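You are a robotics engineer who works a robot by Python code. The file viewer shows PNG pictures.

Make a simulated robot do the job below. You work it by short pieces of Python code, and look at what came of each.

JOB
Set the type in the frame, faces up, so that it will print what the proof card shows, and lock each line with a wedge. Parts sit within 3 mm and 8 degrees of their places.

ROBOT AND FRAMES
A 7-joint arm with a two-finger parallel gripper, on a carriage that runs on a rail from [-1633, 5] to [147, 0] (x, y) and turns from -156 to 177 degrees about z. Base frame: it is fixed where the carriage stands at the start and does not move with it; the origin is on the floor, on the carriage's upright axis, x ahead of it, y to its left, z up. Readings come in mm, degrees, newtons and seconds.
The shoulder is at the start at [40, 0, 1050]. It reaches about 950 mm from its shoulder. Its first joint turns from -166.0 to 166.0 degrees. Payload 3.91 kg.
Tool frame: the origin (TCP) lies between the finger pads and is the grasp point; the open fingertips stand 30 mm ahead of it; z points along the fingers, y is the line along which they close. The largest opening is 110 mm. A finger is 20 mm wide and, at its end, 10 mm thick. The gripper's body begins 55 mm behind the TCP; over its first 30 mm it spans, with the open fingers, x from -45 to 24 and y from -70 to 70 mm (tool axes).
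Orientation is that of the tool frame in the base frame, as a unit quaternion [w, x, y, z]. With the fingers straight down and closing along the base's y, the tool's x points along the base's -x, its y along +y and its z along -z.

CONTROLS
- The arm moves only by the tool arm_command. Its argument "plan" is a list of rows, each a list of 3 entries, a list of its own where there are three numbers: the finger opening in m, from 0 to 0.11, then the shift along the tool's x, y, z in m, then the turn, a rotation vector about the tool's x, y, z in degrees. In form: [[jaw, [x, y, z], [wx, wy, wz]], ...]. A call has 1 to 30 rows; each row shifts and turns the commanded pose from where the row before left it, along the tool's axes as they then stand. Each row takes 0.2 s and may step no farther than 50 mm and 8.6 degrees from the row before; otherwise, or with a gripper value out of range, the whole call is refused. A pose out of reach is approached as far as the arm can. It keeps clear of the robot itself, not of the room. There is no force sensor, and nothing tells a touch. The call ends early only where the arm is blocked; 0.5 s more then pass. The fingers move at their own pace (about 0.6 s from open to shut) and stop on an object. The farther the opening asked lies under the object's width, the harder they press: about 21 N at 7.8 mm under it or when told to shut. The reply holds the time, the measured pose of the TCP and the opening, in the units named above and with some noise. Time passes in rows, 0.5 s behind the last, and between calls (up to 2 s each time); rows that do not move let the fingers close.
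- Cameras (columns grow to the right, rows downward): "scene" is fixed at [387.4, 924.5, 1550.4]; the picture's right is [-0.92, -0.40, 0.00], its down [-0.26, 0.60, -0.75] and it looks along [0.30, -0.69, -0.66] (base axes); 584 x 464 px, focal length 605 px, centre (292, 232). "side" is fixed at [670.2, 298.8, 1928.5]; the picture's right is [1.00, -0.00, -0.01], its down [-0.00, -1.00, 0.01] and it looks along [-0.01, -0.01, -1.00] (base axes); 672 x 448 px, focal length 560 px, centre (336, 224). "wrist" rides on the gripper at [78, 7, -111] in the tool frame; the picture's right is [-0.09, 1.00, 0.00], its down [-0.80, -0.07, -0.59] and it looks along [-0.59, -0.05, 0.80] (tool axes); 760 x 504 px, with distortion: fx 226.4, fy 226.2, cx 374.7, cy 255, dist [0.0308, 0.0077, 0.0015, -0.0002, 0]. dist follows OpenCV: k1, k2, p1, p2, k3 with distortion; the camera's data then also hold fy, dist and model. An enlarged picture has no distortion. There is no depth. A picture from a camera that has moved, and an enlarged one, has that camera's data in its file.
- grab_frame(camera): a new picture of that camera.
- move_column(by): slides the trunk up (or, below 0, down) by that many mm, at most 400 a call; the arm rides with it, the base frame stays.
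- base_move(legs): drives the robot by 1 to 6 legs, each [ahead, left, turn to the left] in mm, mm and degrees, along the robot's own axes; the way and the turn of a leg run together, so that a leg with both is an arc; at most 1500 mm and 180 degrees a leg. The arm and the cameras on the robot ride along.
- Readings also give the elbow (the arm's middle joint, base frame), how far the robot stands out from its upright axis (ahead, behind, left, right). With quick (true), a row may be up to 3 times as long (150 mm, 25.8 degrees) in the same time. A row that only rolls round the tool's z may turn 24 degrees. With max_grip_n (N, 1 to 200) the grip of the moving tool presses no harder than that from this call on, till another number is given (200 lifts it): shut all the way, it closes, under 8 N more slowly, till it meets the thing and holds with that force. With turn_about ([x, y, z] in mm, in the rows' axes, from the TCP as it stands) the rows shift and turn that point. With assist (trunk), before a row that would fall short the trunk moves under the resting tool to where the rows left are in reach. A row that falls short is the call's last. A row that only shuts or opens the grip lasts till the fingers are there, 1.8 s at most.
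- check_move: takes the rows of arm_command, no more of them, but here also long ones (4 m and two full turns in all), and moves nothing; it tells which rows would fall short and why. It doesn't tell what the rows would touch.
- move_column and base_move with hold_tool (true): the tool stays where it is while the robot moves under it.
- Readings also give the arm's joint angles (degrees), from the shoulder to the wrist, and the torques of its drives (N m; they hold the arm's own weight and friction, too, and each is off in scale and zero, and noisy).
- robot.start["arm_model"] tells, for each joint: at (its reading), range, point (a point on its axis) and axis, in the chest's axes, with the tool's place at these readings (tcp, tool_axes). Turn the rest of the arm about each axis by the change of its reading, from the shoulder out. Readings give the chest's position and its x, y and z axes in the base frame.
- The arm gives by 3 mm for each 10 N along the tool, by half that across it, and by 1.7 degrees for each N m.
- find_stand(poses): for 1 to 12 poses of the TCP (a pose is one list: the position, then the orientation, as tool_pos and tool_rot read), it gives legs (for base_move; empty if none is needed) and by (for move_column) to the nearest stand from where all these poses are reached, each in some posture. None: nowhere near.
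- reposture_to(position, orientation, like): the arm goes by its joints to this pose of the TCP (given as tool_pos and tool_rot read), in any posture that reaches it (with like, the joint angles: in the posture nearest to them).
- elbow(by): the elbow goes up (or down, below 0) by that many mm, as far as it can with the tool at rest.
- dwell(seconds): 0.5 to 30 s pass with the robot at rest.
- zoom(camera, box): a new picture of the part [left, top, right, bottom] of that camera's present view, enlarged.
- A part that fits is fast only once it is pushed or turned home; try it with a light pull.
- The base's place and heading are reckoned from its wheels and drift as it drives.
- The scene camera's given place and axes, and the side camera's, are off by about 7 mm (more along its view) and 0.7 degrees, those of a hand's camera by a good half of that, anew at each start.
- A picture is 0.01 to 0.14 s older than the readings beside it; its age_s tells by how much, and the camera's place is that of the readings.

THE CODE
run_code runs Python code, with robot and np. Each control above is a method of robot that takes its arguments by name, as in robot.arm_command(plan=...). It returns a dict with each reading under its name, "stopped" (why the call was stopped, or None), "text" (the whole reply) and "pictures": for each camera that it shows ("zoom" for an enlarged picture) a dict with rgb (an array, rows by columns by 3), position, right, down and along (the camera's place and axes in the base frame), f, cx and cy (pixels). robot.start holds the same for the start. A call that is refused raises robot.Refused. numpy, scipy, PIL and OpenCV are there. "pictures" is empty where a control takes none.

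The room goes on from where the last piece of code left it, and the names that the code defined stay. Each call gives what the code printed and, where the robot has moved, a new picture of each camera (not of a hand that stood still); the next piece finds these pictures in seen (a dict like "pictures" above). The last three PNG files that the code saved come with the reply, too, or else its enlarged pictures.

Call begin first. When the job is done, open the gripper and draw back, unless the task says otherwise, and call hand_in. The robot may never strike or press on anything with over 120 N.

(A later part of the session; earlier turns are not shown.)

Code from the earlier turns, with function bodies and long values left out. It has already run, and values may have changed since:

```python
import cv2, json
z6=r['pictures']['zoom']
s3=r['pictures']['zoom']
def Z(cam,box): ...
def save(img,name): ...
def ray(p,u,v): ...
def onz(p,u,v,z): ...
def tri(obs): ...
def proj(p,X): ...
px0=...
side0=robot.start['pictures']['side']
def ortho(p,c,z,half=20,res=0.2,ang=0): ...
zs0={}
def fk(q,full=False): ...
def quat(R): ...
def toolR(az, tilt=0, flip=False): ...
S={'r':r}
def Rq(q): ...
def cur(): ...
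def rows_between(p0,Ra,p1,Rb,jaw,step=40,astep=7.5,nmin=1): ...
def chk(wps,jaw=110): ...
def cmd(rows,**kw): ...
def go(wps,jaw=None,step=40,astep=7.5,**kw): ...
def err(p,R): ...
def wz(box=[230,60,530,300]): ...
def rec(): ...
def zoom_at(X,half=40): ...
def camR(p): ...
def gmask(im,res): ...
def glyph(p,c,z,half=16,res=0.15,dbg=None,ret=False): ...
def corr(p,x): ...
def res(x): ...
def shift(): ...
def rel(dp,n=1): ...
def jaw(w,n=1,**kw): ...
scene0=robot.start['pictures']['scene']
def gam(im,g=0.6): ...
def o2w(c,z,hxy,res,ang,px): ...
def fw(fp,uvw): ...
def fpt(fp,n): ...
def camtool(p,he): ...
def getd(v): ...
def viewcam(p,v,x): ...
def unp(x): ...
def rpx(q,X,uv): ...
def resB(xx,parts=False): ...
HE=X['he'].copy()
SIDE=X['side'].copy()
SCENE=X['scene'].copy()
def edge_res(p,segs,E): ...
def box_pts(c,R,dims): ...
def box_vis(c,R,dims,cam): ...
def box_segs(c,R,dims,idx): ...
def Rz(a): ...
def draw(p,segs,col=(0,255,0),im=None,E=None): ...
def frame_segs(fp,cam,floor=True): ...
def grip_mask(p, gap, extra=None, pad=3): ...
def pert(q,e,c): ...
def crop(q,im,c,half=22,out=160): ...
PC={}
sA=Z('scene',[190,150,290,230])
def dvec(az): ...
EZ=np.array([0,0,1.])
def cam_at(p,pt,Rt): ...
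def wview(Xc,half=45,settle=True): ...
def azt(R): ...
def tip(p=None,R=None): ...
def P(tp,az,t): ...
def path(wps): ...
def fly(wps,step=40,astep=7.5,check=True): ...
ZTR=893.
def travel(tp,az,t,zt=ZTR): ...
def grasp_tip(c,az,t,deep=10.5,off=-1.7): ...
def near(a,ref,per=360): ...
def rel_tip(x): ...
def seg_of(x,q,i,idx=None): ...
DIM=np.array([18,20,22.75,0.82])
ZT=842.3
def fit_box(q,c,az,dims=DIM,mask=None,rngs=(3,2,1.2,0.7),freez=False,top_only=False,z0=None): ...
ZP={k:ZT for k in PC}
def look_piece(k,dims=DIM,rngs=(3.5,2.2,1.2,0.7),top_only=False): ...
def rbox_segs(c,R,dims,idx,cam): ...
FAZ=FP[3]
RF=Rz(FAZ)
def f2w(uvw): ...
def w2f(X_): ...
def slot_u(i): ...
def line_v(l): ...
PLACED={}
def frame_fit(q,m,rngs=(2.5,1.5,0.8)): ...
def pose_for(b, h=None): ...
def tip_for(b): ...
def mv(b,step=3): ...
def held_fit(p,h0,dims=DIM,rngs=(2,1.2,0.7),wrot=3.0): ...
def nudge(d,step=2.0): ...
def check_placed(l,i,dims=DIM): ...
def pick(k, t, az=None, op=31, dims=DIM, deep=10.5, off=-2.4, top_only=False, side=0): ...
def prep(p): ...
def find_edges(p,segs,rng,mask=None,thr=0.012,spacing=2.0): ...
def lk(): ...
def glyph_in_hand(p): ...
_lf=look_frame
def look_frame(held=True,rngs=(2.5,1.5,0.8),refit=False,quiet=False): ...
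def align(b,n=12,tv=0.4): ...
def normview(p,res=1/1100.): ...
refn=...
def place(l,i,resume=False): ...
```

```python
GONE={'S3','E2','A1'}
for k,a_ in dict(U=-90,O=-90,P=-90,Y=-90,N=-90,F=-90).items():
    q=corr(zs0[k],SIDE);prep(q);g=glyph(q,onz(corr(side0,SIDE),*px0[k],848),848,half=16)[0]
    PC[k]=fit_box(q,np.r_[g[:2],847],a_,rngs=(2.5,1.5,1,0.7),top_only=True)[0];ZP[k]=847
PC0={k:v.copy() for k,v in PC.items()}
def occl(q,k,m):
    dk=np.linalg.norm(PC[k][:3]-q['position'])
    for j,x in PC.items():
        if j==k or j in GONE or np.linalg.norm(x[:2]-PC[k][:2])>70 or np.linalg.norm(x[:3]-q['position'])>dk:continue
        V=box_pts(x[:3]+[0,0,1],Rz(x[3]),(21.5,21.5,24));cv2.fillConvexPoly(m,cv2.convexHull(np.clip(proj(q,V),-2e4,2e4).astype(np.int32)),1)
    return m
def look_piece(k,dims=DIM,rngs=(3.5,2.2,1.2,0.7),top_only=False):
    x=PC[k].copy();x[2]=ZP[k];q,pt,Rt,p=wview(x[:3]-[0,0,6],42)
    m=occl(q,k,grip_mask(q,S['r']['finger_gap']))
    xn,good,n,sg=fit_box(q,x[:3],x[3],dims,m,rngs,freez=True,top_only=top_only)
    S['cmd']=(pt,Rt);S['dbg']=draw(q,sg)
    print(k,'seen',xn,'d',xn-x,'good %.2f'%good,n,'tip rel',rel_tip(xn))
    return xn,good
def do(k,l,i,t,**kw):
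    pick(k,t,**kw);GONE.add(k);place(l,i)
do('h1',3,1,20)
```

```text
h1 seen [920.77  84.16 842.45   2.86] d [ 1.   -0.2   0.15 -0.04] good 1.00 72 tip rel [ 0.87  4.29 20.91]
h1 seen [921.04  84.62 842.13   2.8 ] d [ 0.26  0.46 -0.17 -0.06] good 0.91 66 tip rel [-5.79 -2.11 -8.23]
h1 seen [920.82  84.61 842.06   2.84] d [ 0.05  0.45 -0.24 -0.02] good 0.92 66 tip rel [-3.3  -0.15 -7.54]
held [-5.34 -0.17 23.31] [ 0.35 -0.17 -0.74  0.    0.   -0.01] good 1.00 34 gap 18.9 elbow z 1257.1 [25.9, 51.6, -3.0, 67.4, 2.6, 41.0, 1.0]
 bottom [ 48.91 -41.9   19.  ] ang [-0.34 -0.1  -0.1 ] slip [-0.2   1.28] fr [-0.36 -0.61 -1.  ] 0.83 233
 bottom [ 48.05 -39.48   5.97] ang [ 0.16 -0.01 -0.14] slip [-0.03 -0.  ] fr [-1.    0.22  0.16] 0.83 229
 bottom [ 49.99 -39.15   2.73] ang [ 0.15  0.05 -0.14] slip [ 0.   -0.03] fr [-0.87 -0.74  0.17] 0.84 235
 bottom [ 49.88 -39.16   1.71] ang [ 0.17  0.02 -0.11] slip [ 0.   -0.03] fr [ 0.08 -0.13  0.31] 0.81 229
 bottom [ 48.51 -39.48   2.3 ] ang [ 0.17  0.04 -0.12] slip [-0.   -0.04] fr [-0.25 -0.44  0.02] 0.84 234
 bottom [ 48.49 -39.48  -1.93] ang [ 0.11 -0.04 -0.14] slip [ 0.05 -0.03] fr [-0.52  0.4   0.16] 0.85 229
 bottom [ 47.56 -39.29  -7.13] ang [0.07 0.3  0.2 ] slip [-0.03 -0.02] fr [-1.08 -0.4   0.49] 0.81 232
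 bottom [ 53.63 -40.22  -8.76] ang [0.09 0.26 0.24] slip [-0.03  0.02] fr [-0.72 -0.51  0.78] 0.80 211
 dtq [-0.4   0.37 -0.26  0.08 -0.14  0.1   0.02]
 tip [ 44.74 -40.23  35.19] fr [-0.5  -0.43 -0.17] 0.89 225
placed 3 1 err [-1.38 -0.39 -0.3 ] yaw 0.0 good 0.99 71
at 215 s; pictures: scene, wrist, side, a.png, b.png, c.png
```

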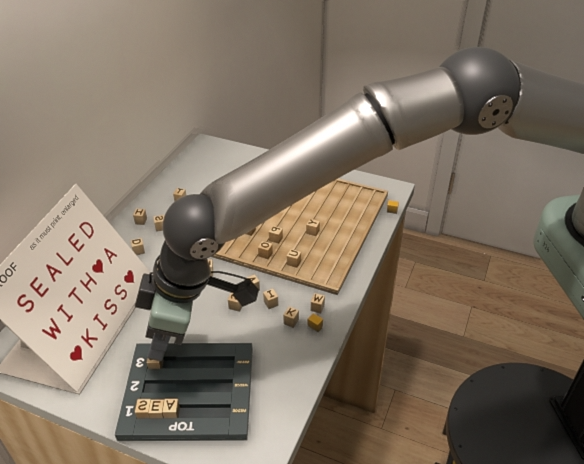

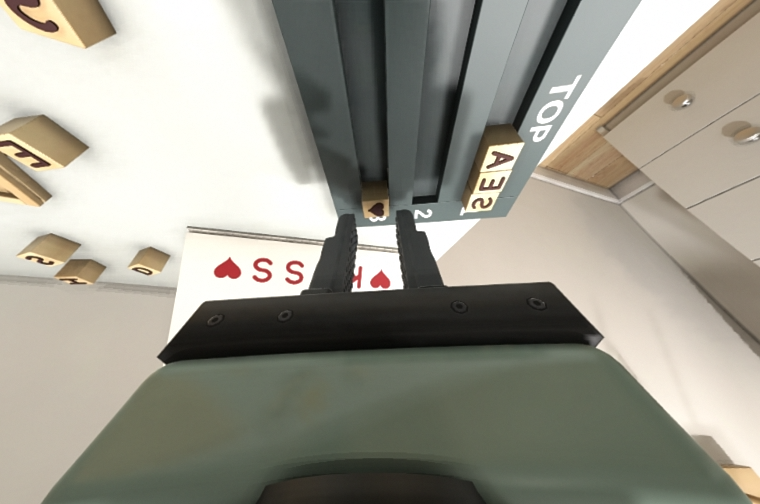

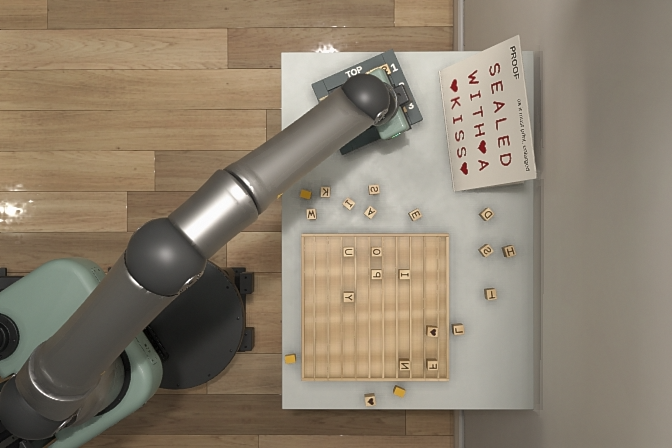

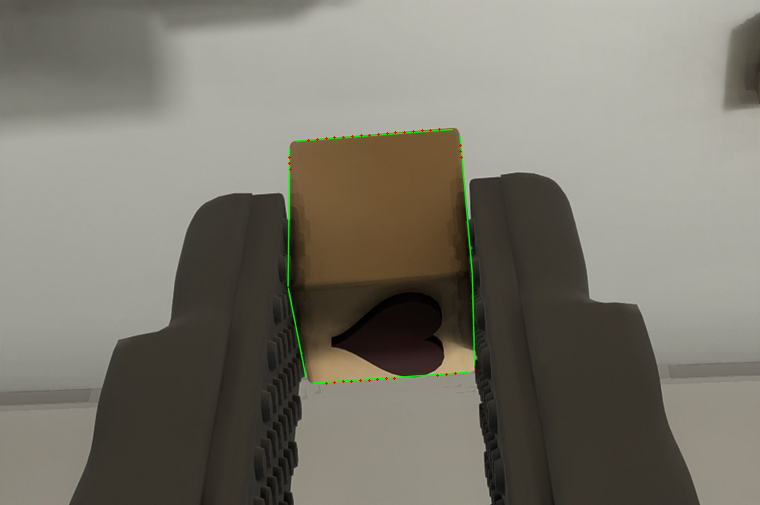

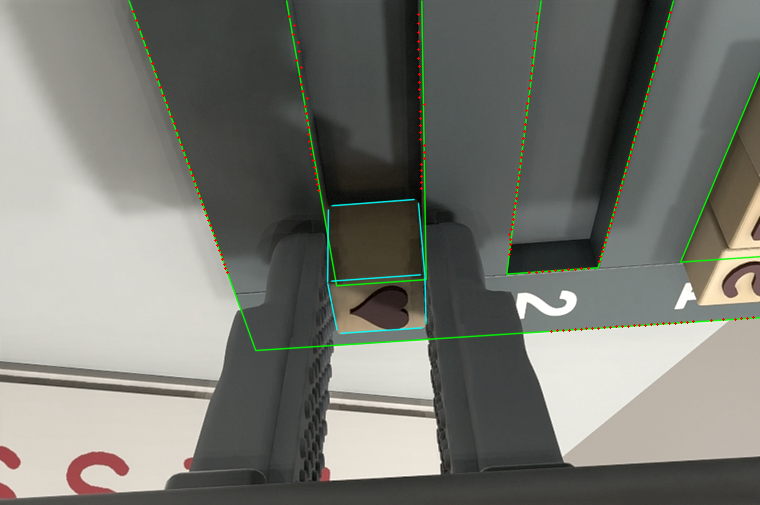

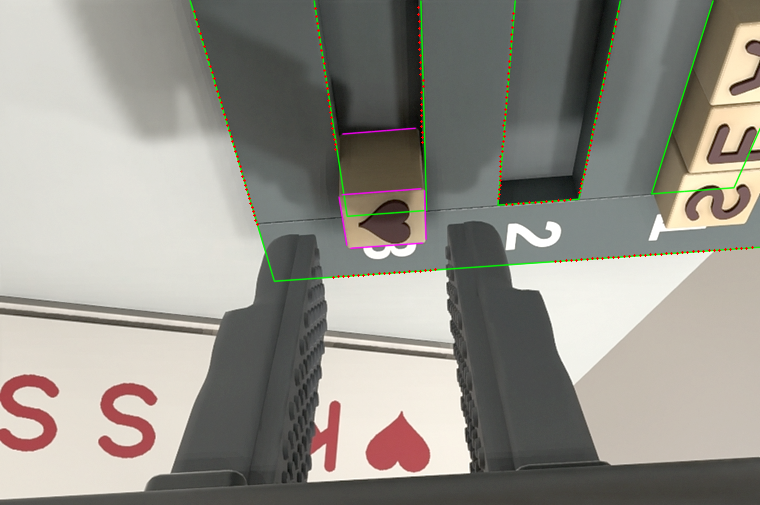

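```python
a1=Z('scene',[175,225,225,265]);a2=Z('side',[425,222,473,254])
a3=Z('scene',[315,270,365,310])
save(a1['rgb'],'a.png');save(a2['rgb'],'b.png');save(a3['rgb'],'c.png')
print(tri([(corr(z6,SIDE),97,312),(corr(s3,SCENE),473,216)]))
for k in ['h2','I2','U','Y']:
    u,v=proj(corr(scene0,SCENE),PC[k][:3])[0];qs=corr(Z('scene',[int(u-40),int(v-32),int(u+40),int(v+32)]),SCENE) if k!='h2' else corr(sA,SCENE)
    qd=corr(zs0[k],SIDE)
    g1=glyph(qs,PC[k][:3],848,half=16);g2=glyph(qd,PC[k][:3],848,half=16)
    if g1 and g2:print(k,tri([(qs,*proj(qs,g1[0])[0]),(qd,*proj(qd,g2[0])[0])]))
```

```text
(array([582.4 , -11.39, 831.07]), [np.float64(0.12486261274447226), np.float64(0.12486261274454563)])
h2 (array([838.34,  87.44, 851.12]), [np.float64(0.21193906460661796), np.float64(0.21193906460676792)])
U (array([675.39, 242.97, 851.06]), [np.float64(0.041287162081508226), np.float64(0.04128716208164083)])
Y (array([676.96, 154.87, 850.89]), [np.float64(0.19060196378769115), np.float64(0.1906019637878676)])
at 215 s; pictures: a.png, b.png, c.png
```

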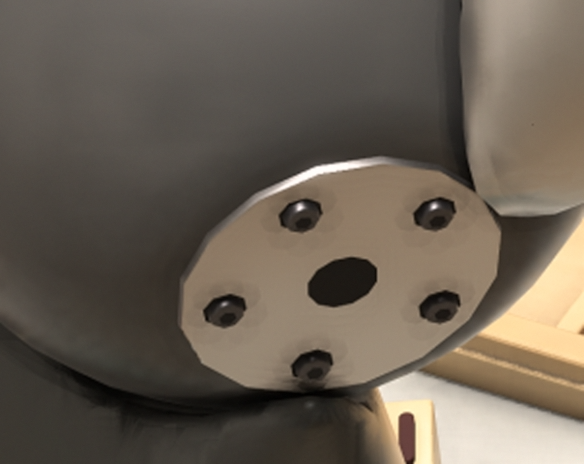

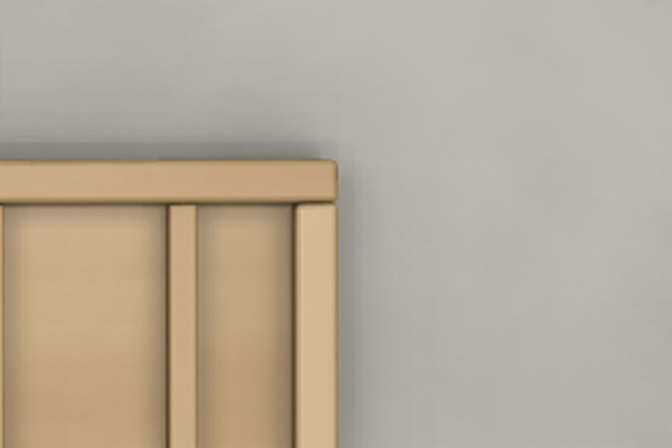

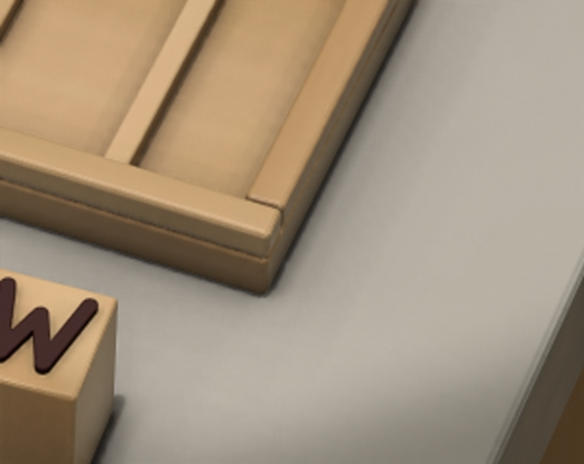

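```python
for k in ['h2','I2','U','O','P','Y','N','F']:
    q=corr(zs0[k],SIDE);prep(q);c=onz(q,*proj(q,PC[k][:3])[0],850.3)
    PC[k]=fit_box(q,c,PC[k][3],rngs=(1.5,1,0.7),top_only=True)[0];ZP[k]=850.3;PC0[k]=PC[k].copy()
def place(l,i,resume=False):
    v=line_v(l);uT=slot_u(i);uP=uT if i==1 else min(uT,PLACED[(l,i-1)]-18)
    S['paz']=FAZ;u0=uP-4.2;S['gref']=0
    if not resume: travel(tip_for([u0,v,18]),FAZ,S['pt'])
    S['held']=(S['held'][0]*[1,0,1]+[0,-0.03,0],S['held'][1])
    b,ang=look_frame(rngs=(3.5,2,1.2,0.8));S['gref']=S['slip']
    if not resume:
        if S['fg']<0.6 or np.abs(b-[u0,v,18]).max()>5:save(S['dbg'],'b.png');raise RuntimeError('hover')
        go([pose_for([u0,v,7])],step=5);look_frame()
    for tr in range(5):
        b=align([u0,v,2.0]);tq=np.array(S['r']['joint torques']);nudge([0,0.4*(v-b[1]),-3.0-b[2]],step=1.7);b,ang=look_frame();save(S['dbg'],'b.png')
        dt=np.array(S['r']['joint torques'])-tq
        if np.abs(S['slip']).max()>2.5:raise RuntimeError('slipped')
        if b[2]<-1.4 and dt[1]<2.5:break
        print('not in; lifting',dt);nudge([0,0,5]);look_frame()
    else: raise RuntimeError('no entry')
    nudge([0,0.5*(v-b[1]),-7.4-b[2]],step=1.7);b,_=look_frame();tq=np.array(S['r']['joint torques'])
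    if b[2]>-5.5 or np.abs(S['slip']).max()>2.5:save(S['dbg'],'b.png');raise RuntimeError('stuck')
    nudge([uT+0.9-b[0],0,-7.8-b[2]],step=1.2)
    for j in range(4):
        b,_=look_frame();dt=np.array(S['r']['joint torques'])-tq;print(' dtq',dt)
        if dt[5]<-0.4 or b[0]>uT+2.0 or j==3 or np.abs(S['slip']).max()>2:break
        nudge([1.0,0,0],step=1.2)
    save(S['dbg'],'b.png')
    jaw(26.5);nudge([0,0,14],step=5);nudge([-6,0,16],step=10)
    PLACED[(l,i)]=uT;look_frame(held=False);o=check_placed(l,i);save(S['dbg'],'c.png')
    if abs(o[0])<4:PLACED[(l,i)]=slot_u(i)+o[0]
pick('L',10,deep=8.2);GONE.add('L')
```

```text
L seen [890.93  89.65 842.36 -85.15] d [ 1.58 -0.1   0.06  0.15] good 0.96 91 tip rel [-4.18  0.9  17.92]
L seen [890.18  89.83 842.25 -85.24] d [-0.76  0.18 -0.05 -0.09] good 0.96 91 tip rel [-1.18 -0.48 -5.58]
L seen [890.19  89.96 842.08 -85.16] d [-0.75  0.31 -0.22 -0.02] good 0.96 91 tip rel [-2.38  0.14 -5.75]
held [-3.16  0.08 24.51] [ 0.16  0.08 -0.23  0.    0.   -0.  ] good 1.00 41 gap 19.1 elbow z 1182.8 [13.9, 64.4, -26.6, 44.6, 14.4, 74.6, 87.9]
at 225 s; pictures: scene, wrist, side, a.png
```

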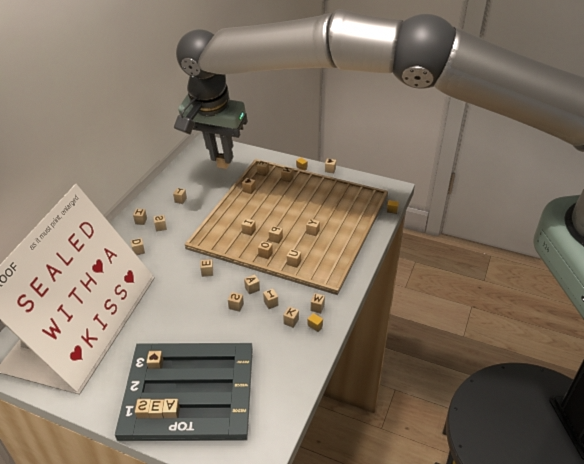

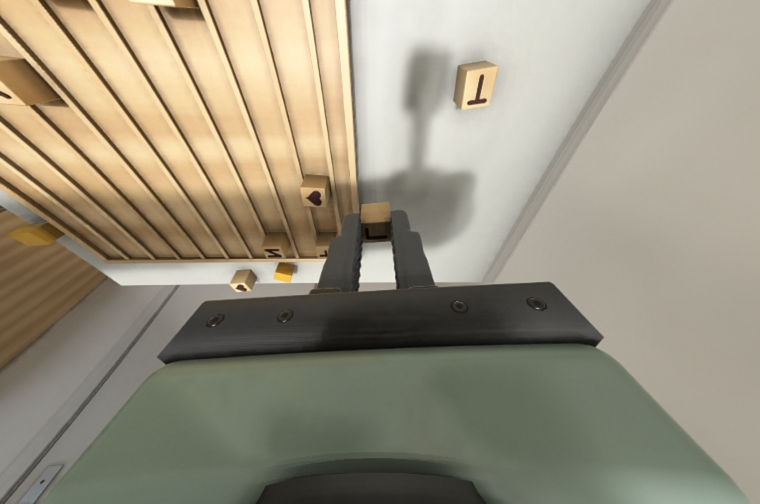

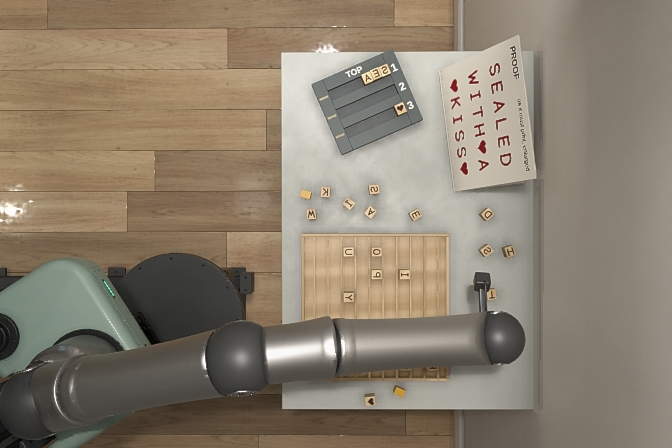

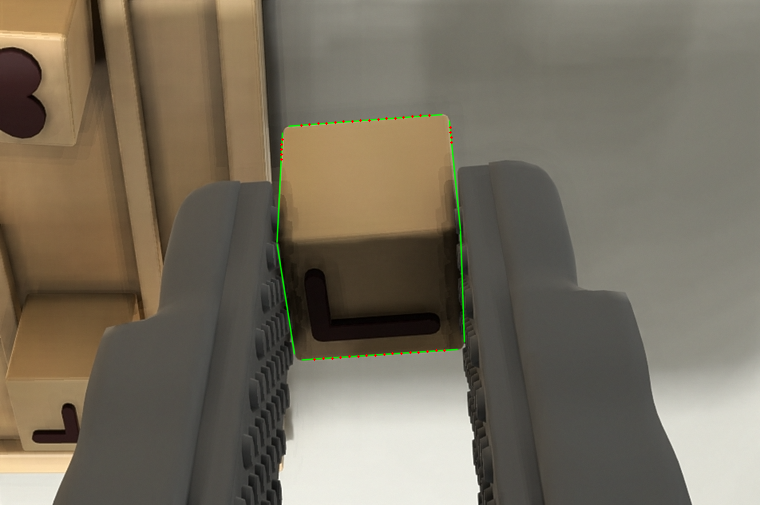

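```python
place(1,4)
```

```text
bottom [-5.82 39.08 15.7 ] ang [-0.02  0.2  -0.04] slip [ 2.2  -1.77] fr [ 0.39 -1.49  0.15] 0.86 368
 bottom [-4.21 40.26  7.5 ] ang [-0.12  0.28 -0.05] slip [0.55 0.22] fr [ 0.28  0.25 -0.1 ] 0.92 320
 bottom [-6.09 39.21  3.88] ang [-0.11 -0.27 -0.04] slip [0.5  0.27] fr [ 0.12  0.65 -0.21] 0.91 306
 bottom [-5.03 40.29  1.9 ] ang [-0.08 -0.3  -0.03] slip [0.43 0.01] fr [ 0.73 -0.79 -0.24] 0.91 304
 bottom [-5.84 39.47  2.45] ang [-0.11 -0.29 -0.03] slip [0.49 0.02] fr [ 0.22  0.36 -0.19] 0.92 300
 bottom [-5.08 39.25 -3.16] ang [ 0.07 -0.18 -0.05] slip [0.02 0.12] fr [ 0.67 -0.66 -0.39] 0.91 293
 bottom [-5.16 40.15 -7.53] ang [-0.14 -0.28 -0.03] slip [0.09 0.07] fr [ 0.51 -0.38  0.07] 0.92 279
 bottom [ 0.58 40.14 -7.2 ] ang [-0.13 -0.31 -0.05] slip [ 0.01 -0.02] fr [0.29 0.19 0.21] 0.90 271
 dtq [ 0.58 -0.21 -0.31  0.19  0.05 -0.04  0.01]
 bottom [ 1.03 40.14 -7.32] ang [-0.1  -0.33 -0.02] slip [0.05 0.12] fr [ 0.44 -0.19  0.22] 0.90 269
 dtq [ 0.23 -0.49 -0.39 -0.25 -0.02 -0.07  0.06]
 bottom [ 1.45 40.13 -7.41] ang [-0.12 -0.15 -0.04] slip [-0.02 -0.01] fr [ 0.34  0.04 -0.46] 0.90 266
 dtq [ 0.66 -0.04 -0.56 -0.68 -0.13 -0.32  0.04]
 tip [-6.99 40.54 38.13] fr [-0.94 -0.84 -0.32] 0.91 356
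placed 1 4 err [-0.07  0.24 -0.22] yaw 0.1 good 1.00 76
at 244 s; pictures: scene, wrist, side, b.png, c.png
```

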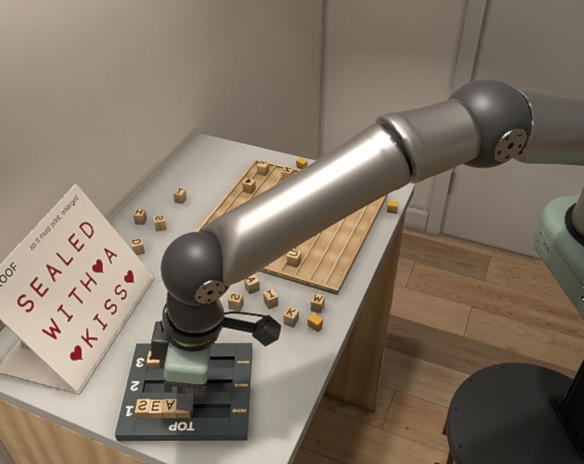

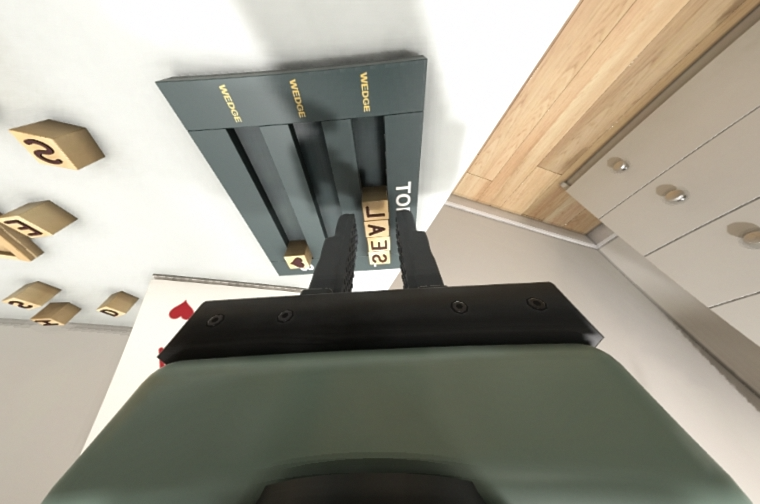

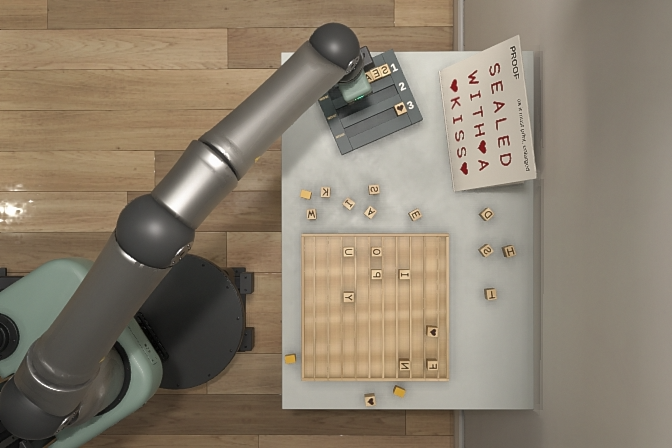

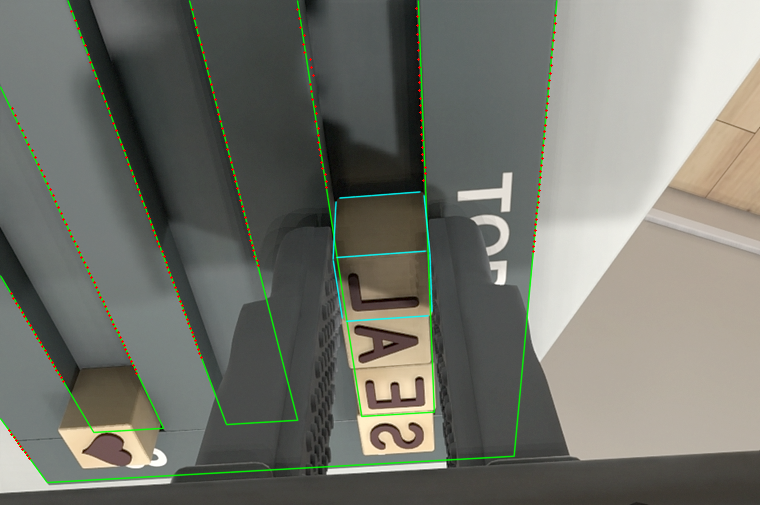

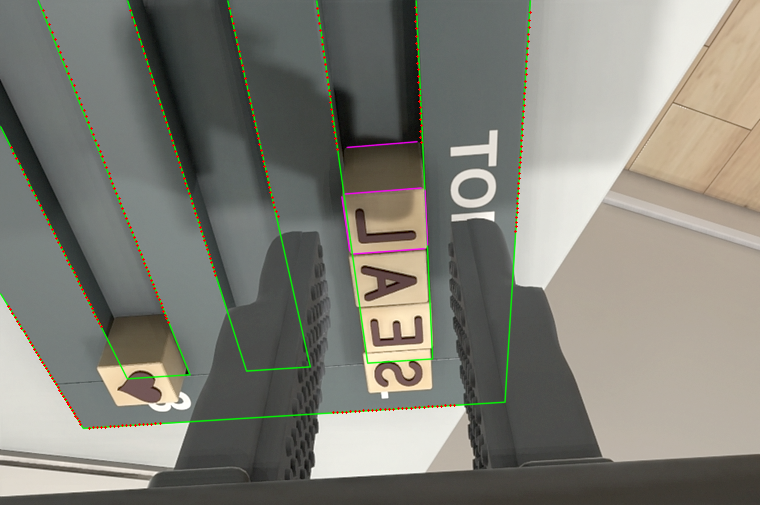

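```python
_wv=wview
def wview(Xc,half=45,settle=True):
    if half==80 and w2f(tip())[0]<8:
        return _wv(np.array(Xc)-8*RF[:,0],98,settle)
    return _wv(Xc,half,settle)
do('E1',1,5,8,az=118)
```

```text
E1 seen [807.   314.51 842.29 118.9 ] d [ 0.16  0.37 -0.01  1.16] good 0.99 91 tip rel [-2.73 -0.82 17.77]
E1 seen [806.58 314.34 842.76 118.78] d [-0.41 -0.17  0.46 -0.13] good 0.99 91 tip rel [-2.67  0.9  -8.27]
held [-3.71  0.04 21.61] [ 0.05  0.04 -0.57  0.    0.01 -0.  ] good 1.00 34 gap 19.0 elbow z 1213.9 [20.3, 59.6, 23.2, 53.6, -12.9, 70.1, -89.5]
 bottom [-21.59  38.24  16.15] ang [-0.28  0.16  0.12] slip [ 1.65 -0.01] fr [-0.61 -0.63 -0.89] 0.91 451
 bottom [-23.43  40.88   7.32] ang [ 0.07 -0.14 -0.27] slip [ 0.07 -0.01] fr [ 0.08 -0.33 -0.43] 0.90 444
 bottom [-24.07  39.74   2.7 ] ang [ 0.07 -0.07  0.18] slip [ 0.18 -0.07] fr [-0.71 -0.05 -0.41] 0.90 442
 bottom [-24.78  40.26  -4.06] ang [ 0.07 -0.08  0.18] slip [ 0.02 -0.22] fr [-0.06 -1.89 -0.15] 0.90 426
 bottom [-24.27  40.27  -6.57] ang [ 0.04 -0.08  0.18] slip [ 0.11 -0.15] fr [-0.92 -0.33 -0.45] 0.90 408
 bottom [-18.17  39.47  -7.01] ang [ 0.   -0.11  0.26] slip [ 0.02 -0.09] fr [0.16 0.06 1.06] 0.92 386
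 dtq [-0.06 -0.8   0.12  0.13 -0.05  0.01 -0.02]
 bottom [-17.04  39.67  -6.77] ang [ 0.03 -0.02  0.26] slip [ 0.07 -0.23] fr [-0.15 -0.4  -0.25] 0.93 382
 dtq [ 0.38 -0.92  0.1  -0.15 -0.08 -0.31 -0.08]
 bottom [-16.59  39.74  -6.76] ang [0.02 0.08 0.25] slip [ 0.09 -0.25] fr [ 0.4  -0.29  0.09] 0.92 373
 dtq [ 0.58 -0.79 -0.48 -0.61 -0.24 -0.56 -0.06]
 tip [-25.57  40.48  36.43] fr [-0.77 -0.32  0.08] 0.93 428
placed 1 5 err [-0.89  0.06 -0.14] yaw 0.3 good 1.00 76
at 270 s; pictures: scene, wrist, side, a.png, b.png, c.png
```

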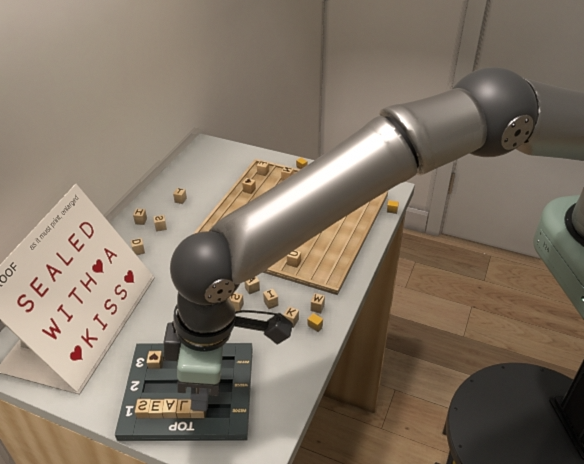

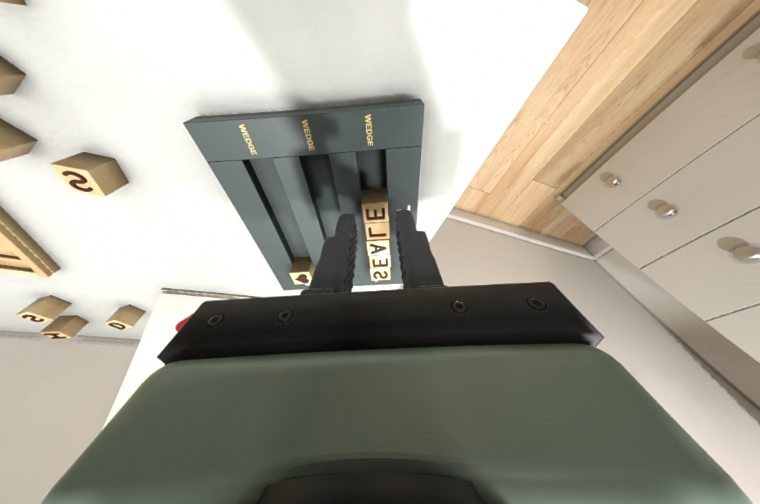

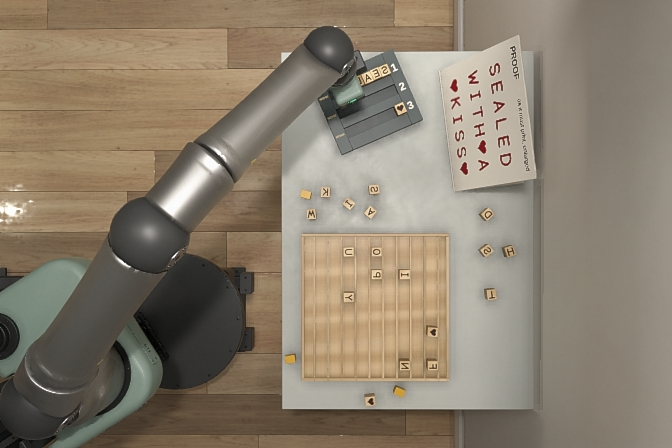

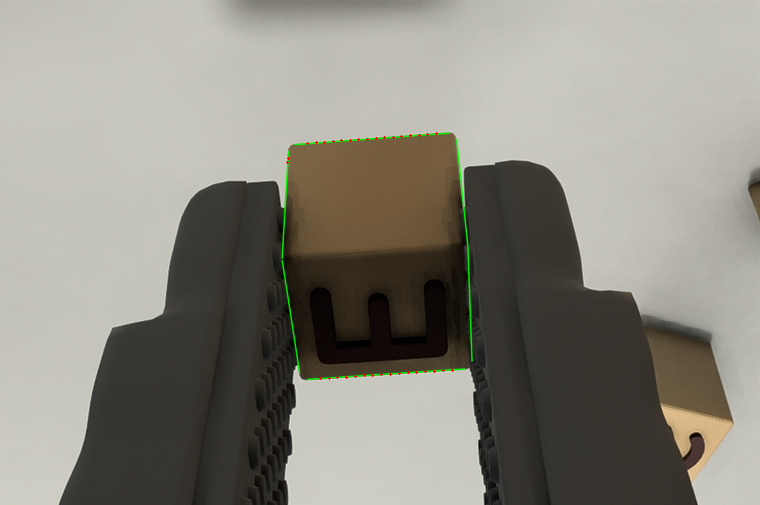

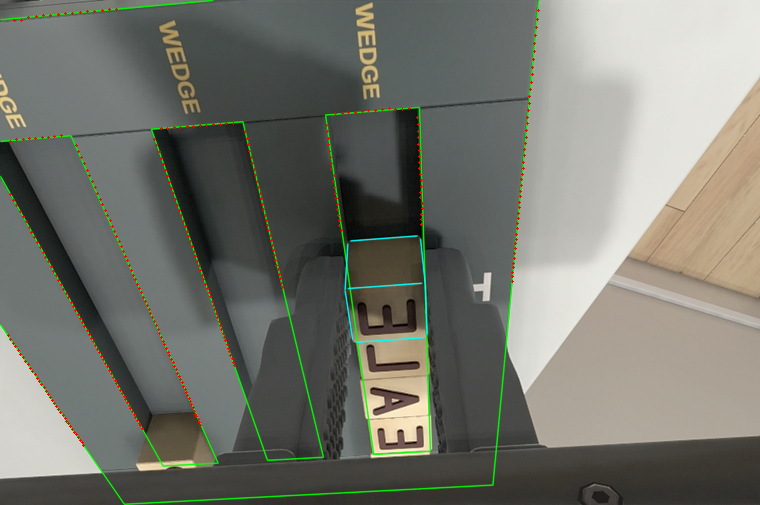

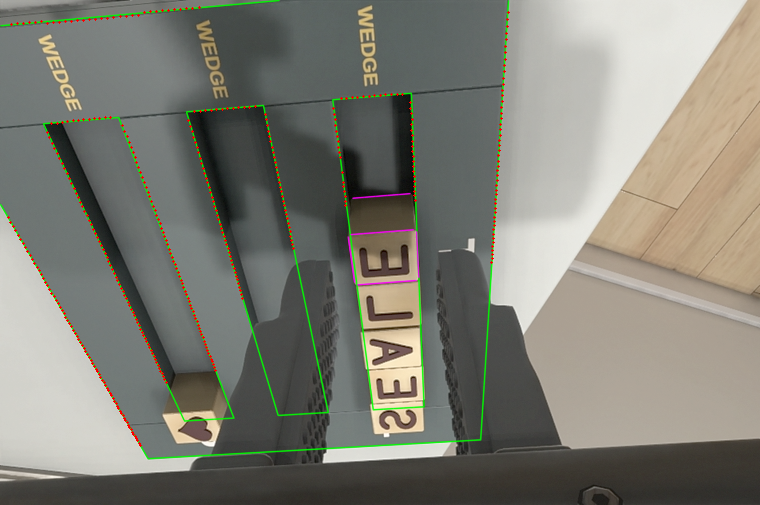

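```python
def sync():
    q,pt,Rt,p=wview(tip(),42);S['cmd']=(pt,Rt);return q,p
def putdown(k,xy,az,side):
    t=S['pt'];c,Rh=S['held'];R=toolR(az,t)
    def tp(z): return np.r_[xy,z]-R@c+30*R[:,2]
    travel(tp(ZT+14),az,t);sync()
    fly([(tp(ZT+3),az,t)],step=4);sync();tq=np.array(S['r']['joint torques'])
    for j in range(3):
        p,Rt=S['cmd'];z=(p+Rt@c)[2]
        go([(p+[0,0,min(-0.8,ZT-0.3-z)],Rt)],step=1.5);sync();dt=np.array(S['r']['joint torques'])-tq
        p,Rt=S['cmd'];z=(p+Rt@c)[2];print(' top z %.1f'%z,dt)
        if dt[1]>1.2 or z<ZT+0.4:break
    jaw(S['hdim'][1]+9)
    p,Rt=S['cmd'];cw=p+Rt@c
    fly([(tip()+EZ*14,az,t),(tip()+EZ*30,az,t)],step=7)
    PC[k]=np.r_[cw[:2],ZT,az];ZP[k]=ZT
    xn,good=look_piece(k,S['hdim']);save(S['dbg'],'b.png')
    PC[k]=xn-[0,0,0,side]
pick('D',28,az=41,side=90,deep=13,off=-0.5)
```

```text
D seen [945.95 313.72 842.81  41.08] d [ 0.06 -0.41  0.51 -0.16] good 0.90 113 tip rel [-1.13  4.43 17.48]
D seen [945.79 314.33 842.09  41.35] d [-0.16  0.62 -0.21  0.26] good 0.85 82 tip rel [ 0.97 -2.97 -9.38]
D seen [946.26 314.15 842.41  41.24] d [0.31 0.43 0.11 0.16] good 0.83 82 tip rel [-0.91 -2.38 -8.31]
D seen [946.77 314.72 842.76  41.18] d [0.82 1.01 0.46 0.09] good 0.88 82 tip rel [-1.04 -1.4  -7.95]
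held [-4.87 -0.19 23.04] [-0.22 -0.19 -0.44  0.   -0.   -0.  ] good 1.00 30 gap 17.2 elbow z 1176.1 [19.4, 65.2, 12.9, 43.9, -0.3, 46.2, -25.1]
at 280 s; pictures: scene, wrist, side, a.png
```

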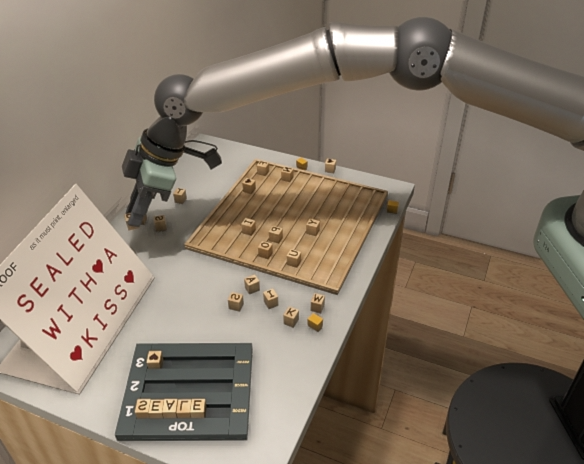

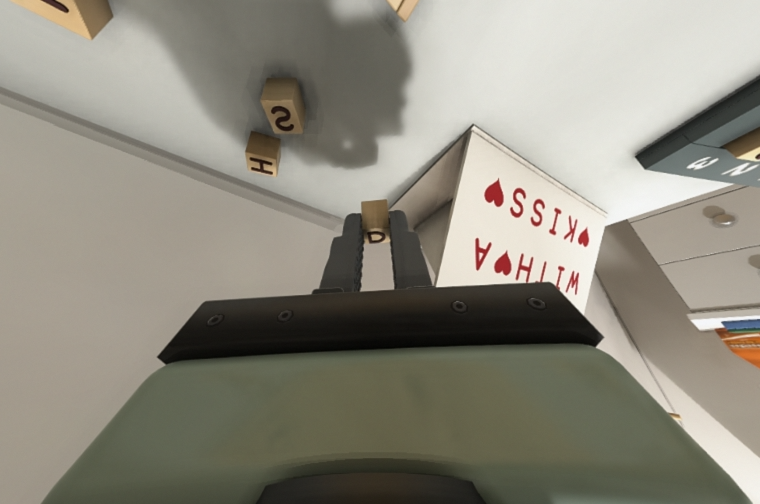

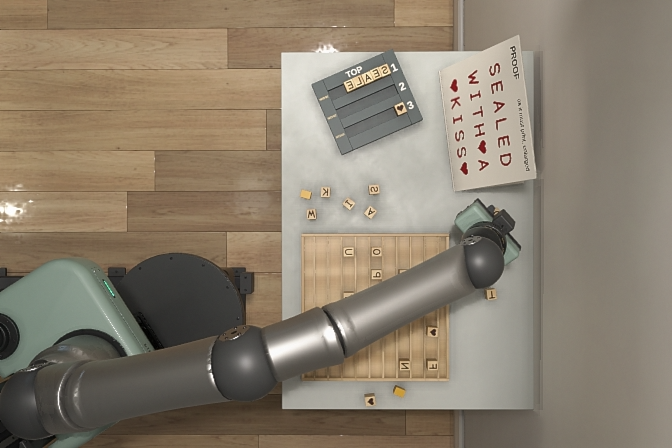

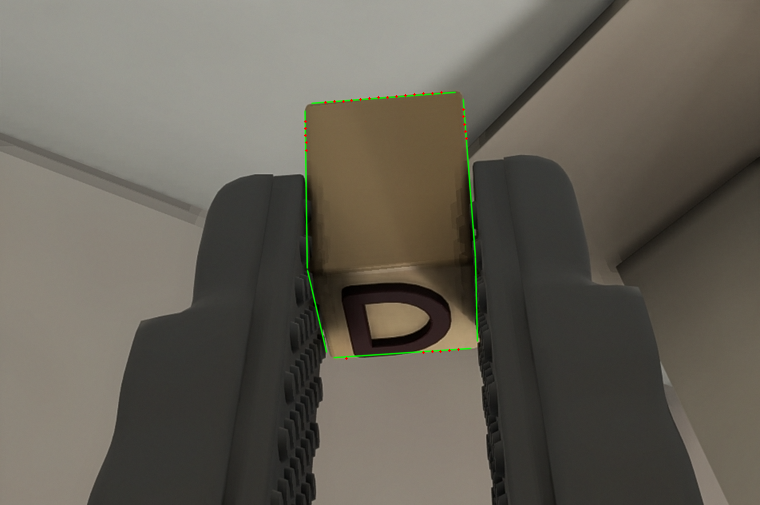

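```python
fly([([850,310,ZTR],45,S['pt'])])
putdown('D',[795,360],70,90)
print(PC['D'])
pick('D',6);GONE.add('D')
```

```text
top z 842.1 [-1.16  1.03  0.54  0.54  0.16  0.18  0.02]
D seen [796.9  357.94 842.16  70.52] d [-0.32 -0.24 -0.14  0.52] good 0.93 89 tip rel [ 0.55 -0.51 20.86]
[796.9  357.94 842.16 -19.48]
D seen [797.73 357.58 842.27 -19.46] d [ 0.83 -0.36 -0.03  0.03] good 0.97 91 tip rel [-1.97 -0.63 16.83]
D seen [797.53 358.18 842.43 -19.49] d [-0.2   0.6   0.13 -0.04] good 0.98 91 tip rel [ -3.52  -0.59 -10.17]
D seen [796.56 359.39 842.12 -19.5 ] d [-1.17  1.81 -0.18 -0.04] good 0.98 91 tip rel [ -1.86  -0.69 -10.42]
held [-3.13  0.   19.67] [-0.16  0.   -0.17  0.    0.   -0.  ] good 1.00 32 gap 19.2 elbow z 1232.0 [-3.6, 56.5, -12.3, 56.8, 6.6, 63.7, 46.5]
at 299 s; pictures: scene, wrist, side, b.png, a.png
```

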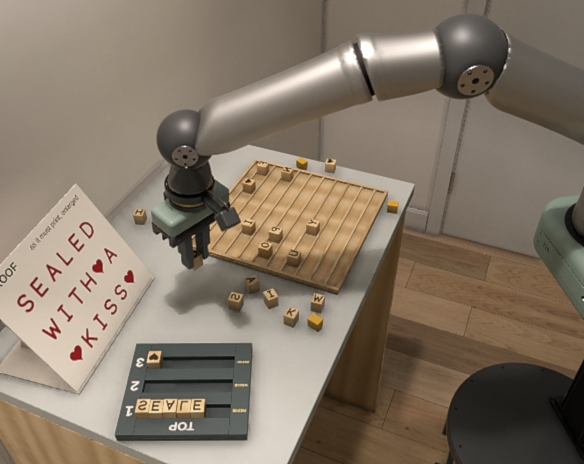

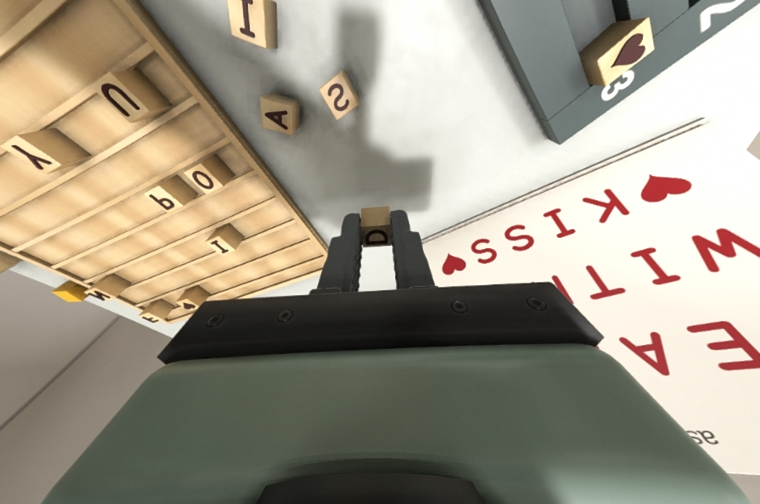

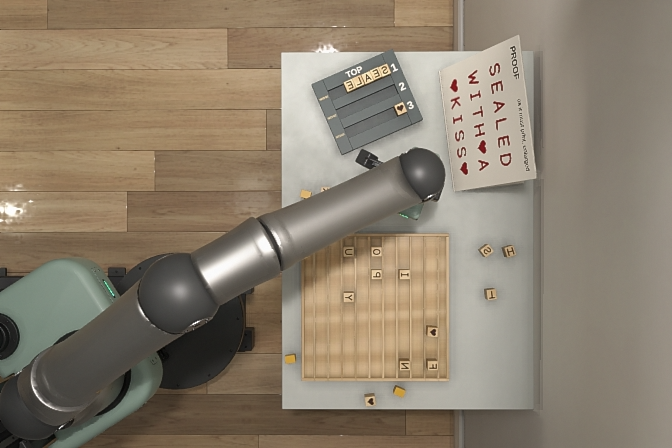

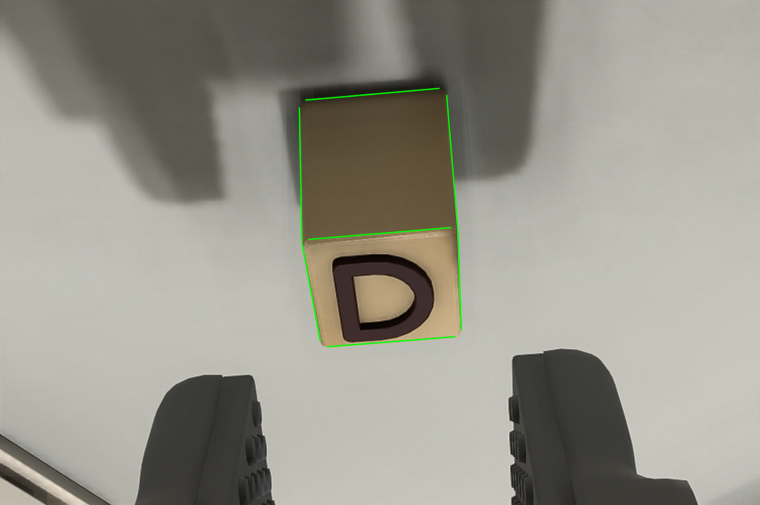

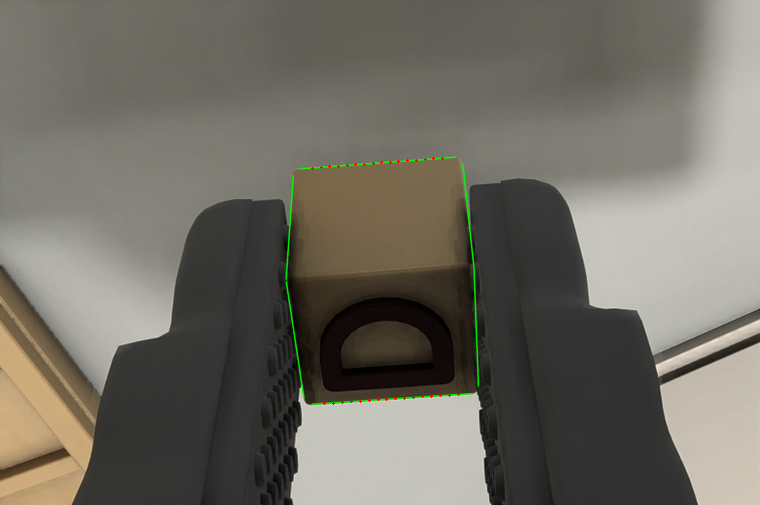

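```python
place(1,6)
```

```text
bottom [-41.55  42.12  20.8 ] ang [-0.09  0.2   0.18] slip [0.55 0.15] fr [-0.42 -0.32 -0.51] 0.93 442
 bottom [-42.96  37.49   6.14] ang [-0.08  0.13  0.19] slip [0.1  0.03] fr [-0.1  -0.35  0.11] 0.91 375
 bottom [-42.2   38.56   2.42] ang [-0.09 -0.35 -0.31] slip [-0.   -0.06] fr [ 0.52 -0.18 -0.15] 0.93 365
 bottom [-42.15  39.81   0.72] ang [-0.11 -0.35 -0.3 ] slip [ 0.01 -0.15] fr [-1.1  -0.14  0.12] 0.94 360
 bottom [-42.04  39.83  -2.34] ang [-0.07 -0.39 -0.3 ] slip [ 0.06 -0.1 ] fr [-1.41 -0.18 -0.39] 0.96 350
 bottom [-40.97  39.78  -6.61] ang [-0.09 -0.33 -0.32] slip [ 0.06 -0.06] fr [-0.57 -0.72  0.16] 0.98 338
 bottom [-36.04  39.75  -7.56] ang [-0.12 -0.37 -0.29] slip [-0.03 -0.13] fr [-0.81 -0.17  0.32] 0.91 352
 dtq [-0.43 -0.48 -0.12  0.1  -0.07  0.01  0.01]
 bottom [-35.34  39.84  -7.51] ang [-0.13 -0.3  -0.28] slip [ 0.04 -0.14] fr [-0.62  0.05  0.28] 0.91 352
 dtq [ 0.45 -0.74 -0.32  0.22 -0.12 -0.14  0.  ]
 bottom [-34.86  39.86  -7.51] ang [-0.14 -0.25 -0.28] slip [ 0.03 -0.15] fr [-0.17 -0.35  0.08] 0.90 356
 dtq [ 0.9  -0.83 -0.43 -0.6  -0.19 -0.31  0.01]
 tip [-42.13  40.84  34.77] fr [-0.92 -1.04 -0.15] 0.93 410
placed 1 6 err [-1.23 -0.06  0.34] yaw 0.1 good 1.00 76
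at 314 s; pictures: scene, wrist, side, b.png, c.png
```

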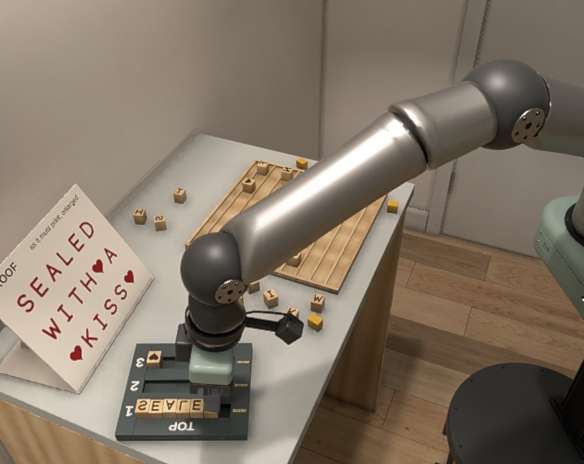

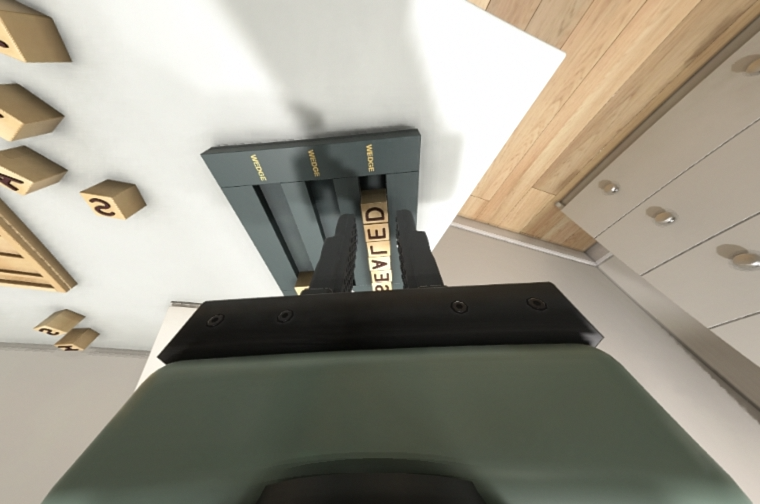

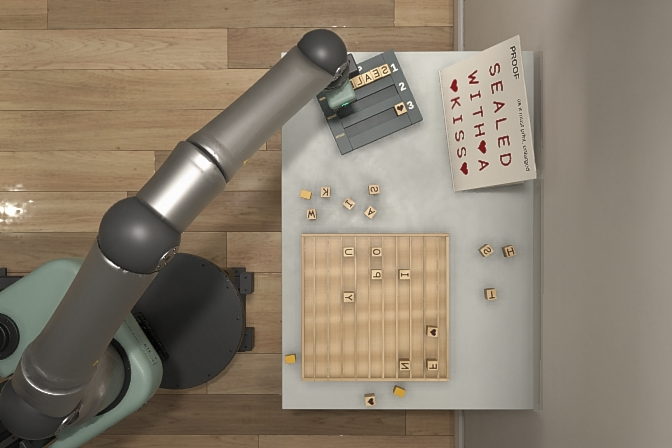

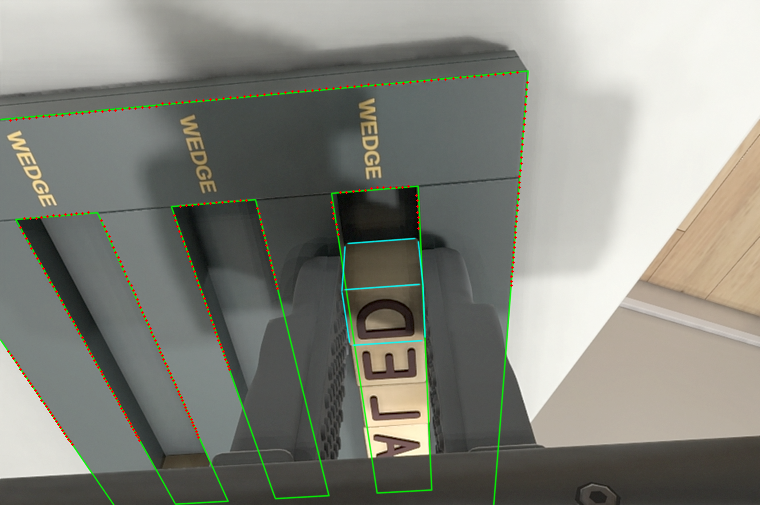

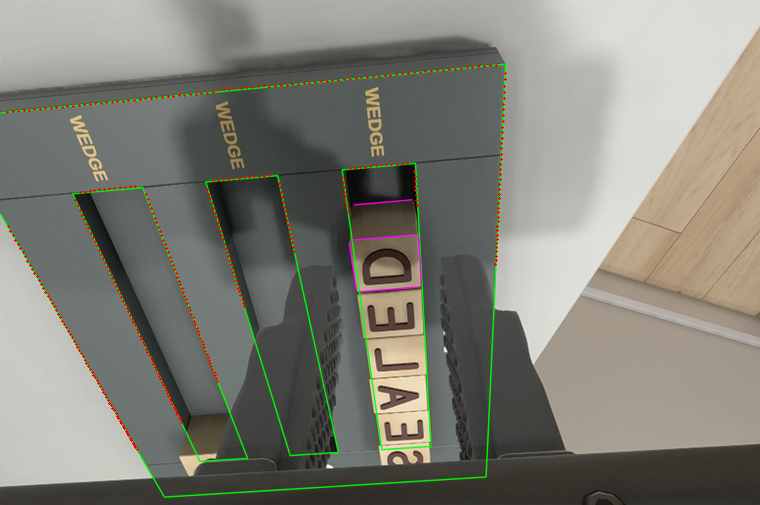

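```python
assert (1,6) in PLACED and S['jaw']>25
do('K',3,2,17)
```

```text
K seen [632.16 359.26 842.52  -3.43] d [0.63 0.27 0.22 0.14] good 1.00 91 tip rel [-2.67  0.22 18.  ]
K seen [632.16 359.05 842.18  -3.53] d [-0.   -0.21 -0.12 -0.1 ] good 1.00 91 tip rel [-1.38 -0.58 -8.94]
K seen [631.79 358.35 842.16  -3.68] d [-0.37 -0.91 -0.14 -0.25] good 1.00 91 tip rel [-2.21 -1.04 -7.9 ]
held [-4.39 -0.07 22.54] [ 0.04 -0.07 -0.57 -0.    0.    0.  ] good 0.97 38 gap 18.9 elbow z 1349.5 [-24.2, 33.3, -18.7, 104.4, -3.9, 32.1, 48.6]
 bottom [ 28.58 -37.74  15.91] ang [-0.54  0.11  0.31] slip [0.95 0.03] fr [-0.64 -0.13 -0.61] 0.89 234
 bottom [ 28.87 -39.18   7.65] ang [-0.02  0.19 -0.27] slip [0.2  0.09] fr [-1.13 -0.17 -0.29] 0.86 256
 bottom [ 30.49 -39.12   2.18] ang [0.01 0.18 0.24] slip [0.68 0.03] fr [-0.82 -0.95  1.26] 0.86 248
 bottom [ 29.85 -40.31   2.34] ang [0.01 0.19 0.22] slip [0.77 0.13] fr [-0.8   0.12  0.05] 0.85 252
 bottom [ 28.89 -39.32   3.09] ang [0.01 0.15 0.25] slip [0.68 0.04] fr [-0.95  0.02  0.04] 0.86 249
 bottom [ 29.9  -40.47   2.18] ang [0.04 0.12 0.25] slip [0.7  0.17] fr [-0.36 -0.45 -0.15] 0.85 250
 bottom [ 28.79 -39.88   1.82] ang [-0.01  0.17  0.22] slip [0.68 0.03] fr [-0.23 -0.57  0.15] 0.87 248
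 bottom [ 29.69 -40.25  -2.93] ang [0.26 0.13 0.3 ] slip [0.45 0.18] fr [ 0.15 -0.29 -0.28] 0.86 242
 bottom [ 29.79 -40.25  -7.33] ang [0.03 0.09 0.31] slip [-0.07  0.08] fr [-0.85  0.38  0.45] 0.79 207
 bottom [ 35.91 -40.25  -8.23] ang [0.09 0.26 0.28] slip [ 0.02 -0.02] fr [-0.5  -1.14 -0.25] 0.85 233
 dtq [ 0.55 -0.47 -0.07 -1.04 -0.08 -0.3  -0.02]
 bottom [ 36.   -40.25  -8.19] ang [0.09 0.36 0.31] slip [-0.01  0.01] fr [-0.5  -1.12 -0.3 ] 0.81 232
 dtq [ 0.07 -0.55 -0.28 -1.27 -0.02 -0.61 -0.04]
 tip [ 29.2  -40.22  37.43] fr [-1.17  0.54 -0.1 ] 0.89 236
placed 3 2 err [-0.4  -0.32 -0.15] yaw 0.2 good 1.00 76
at 341 s; pictures: scene, wrist, side, a.png, b.png, c.png
```

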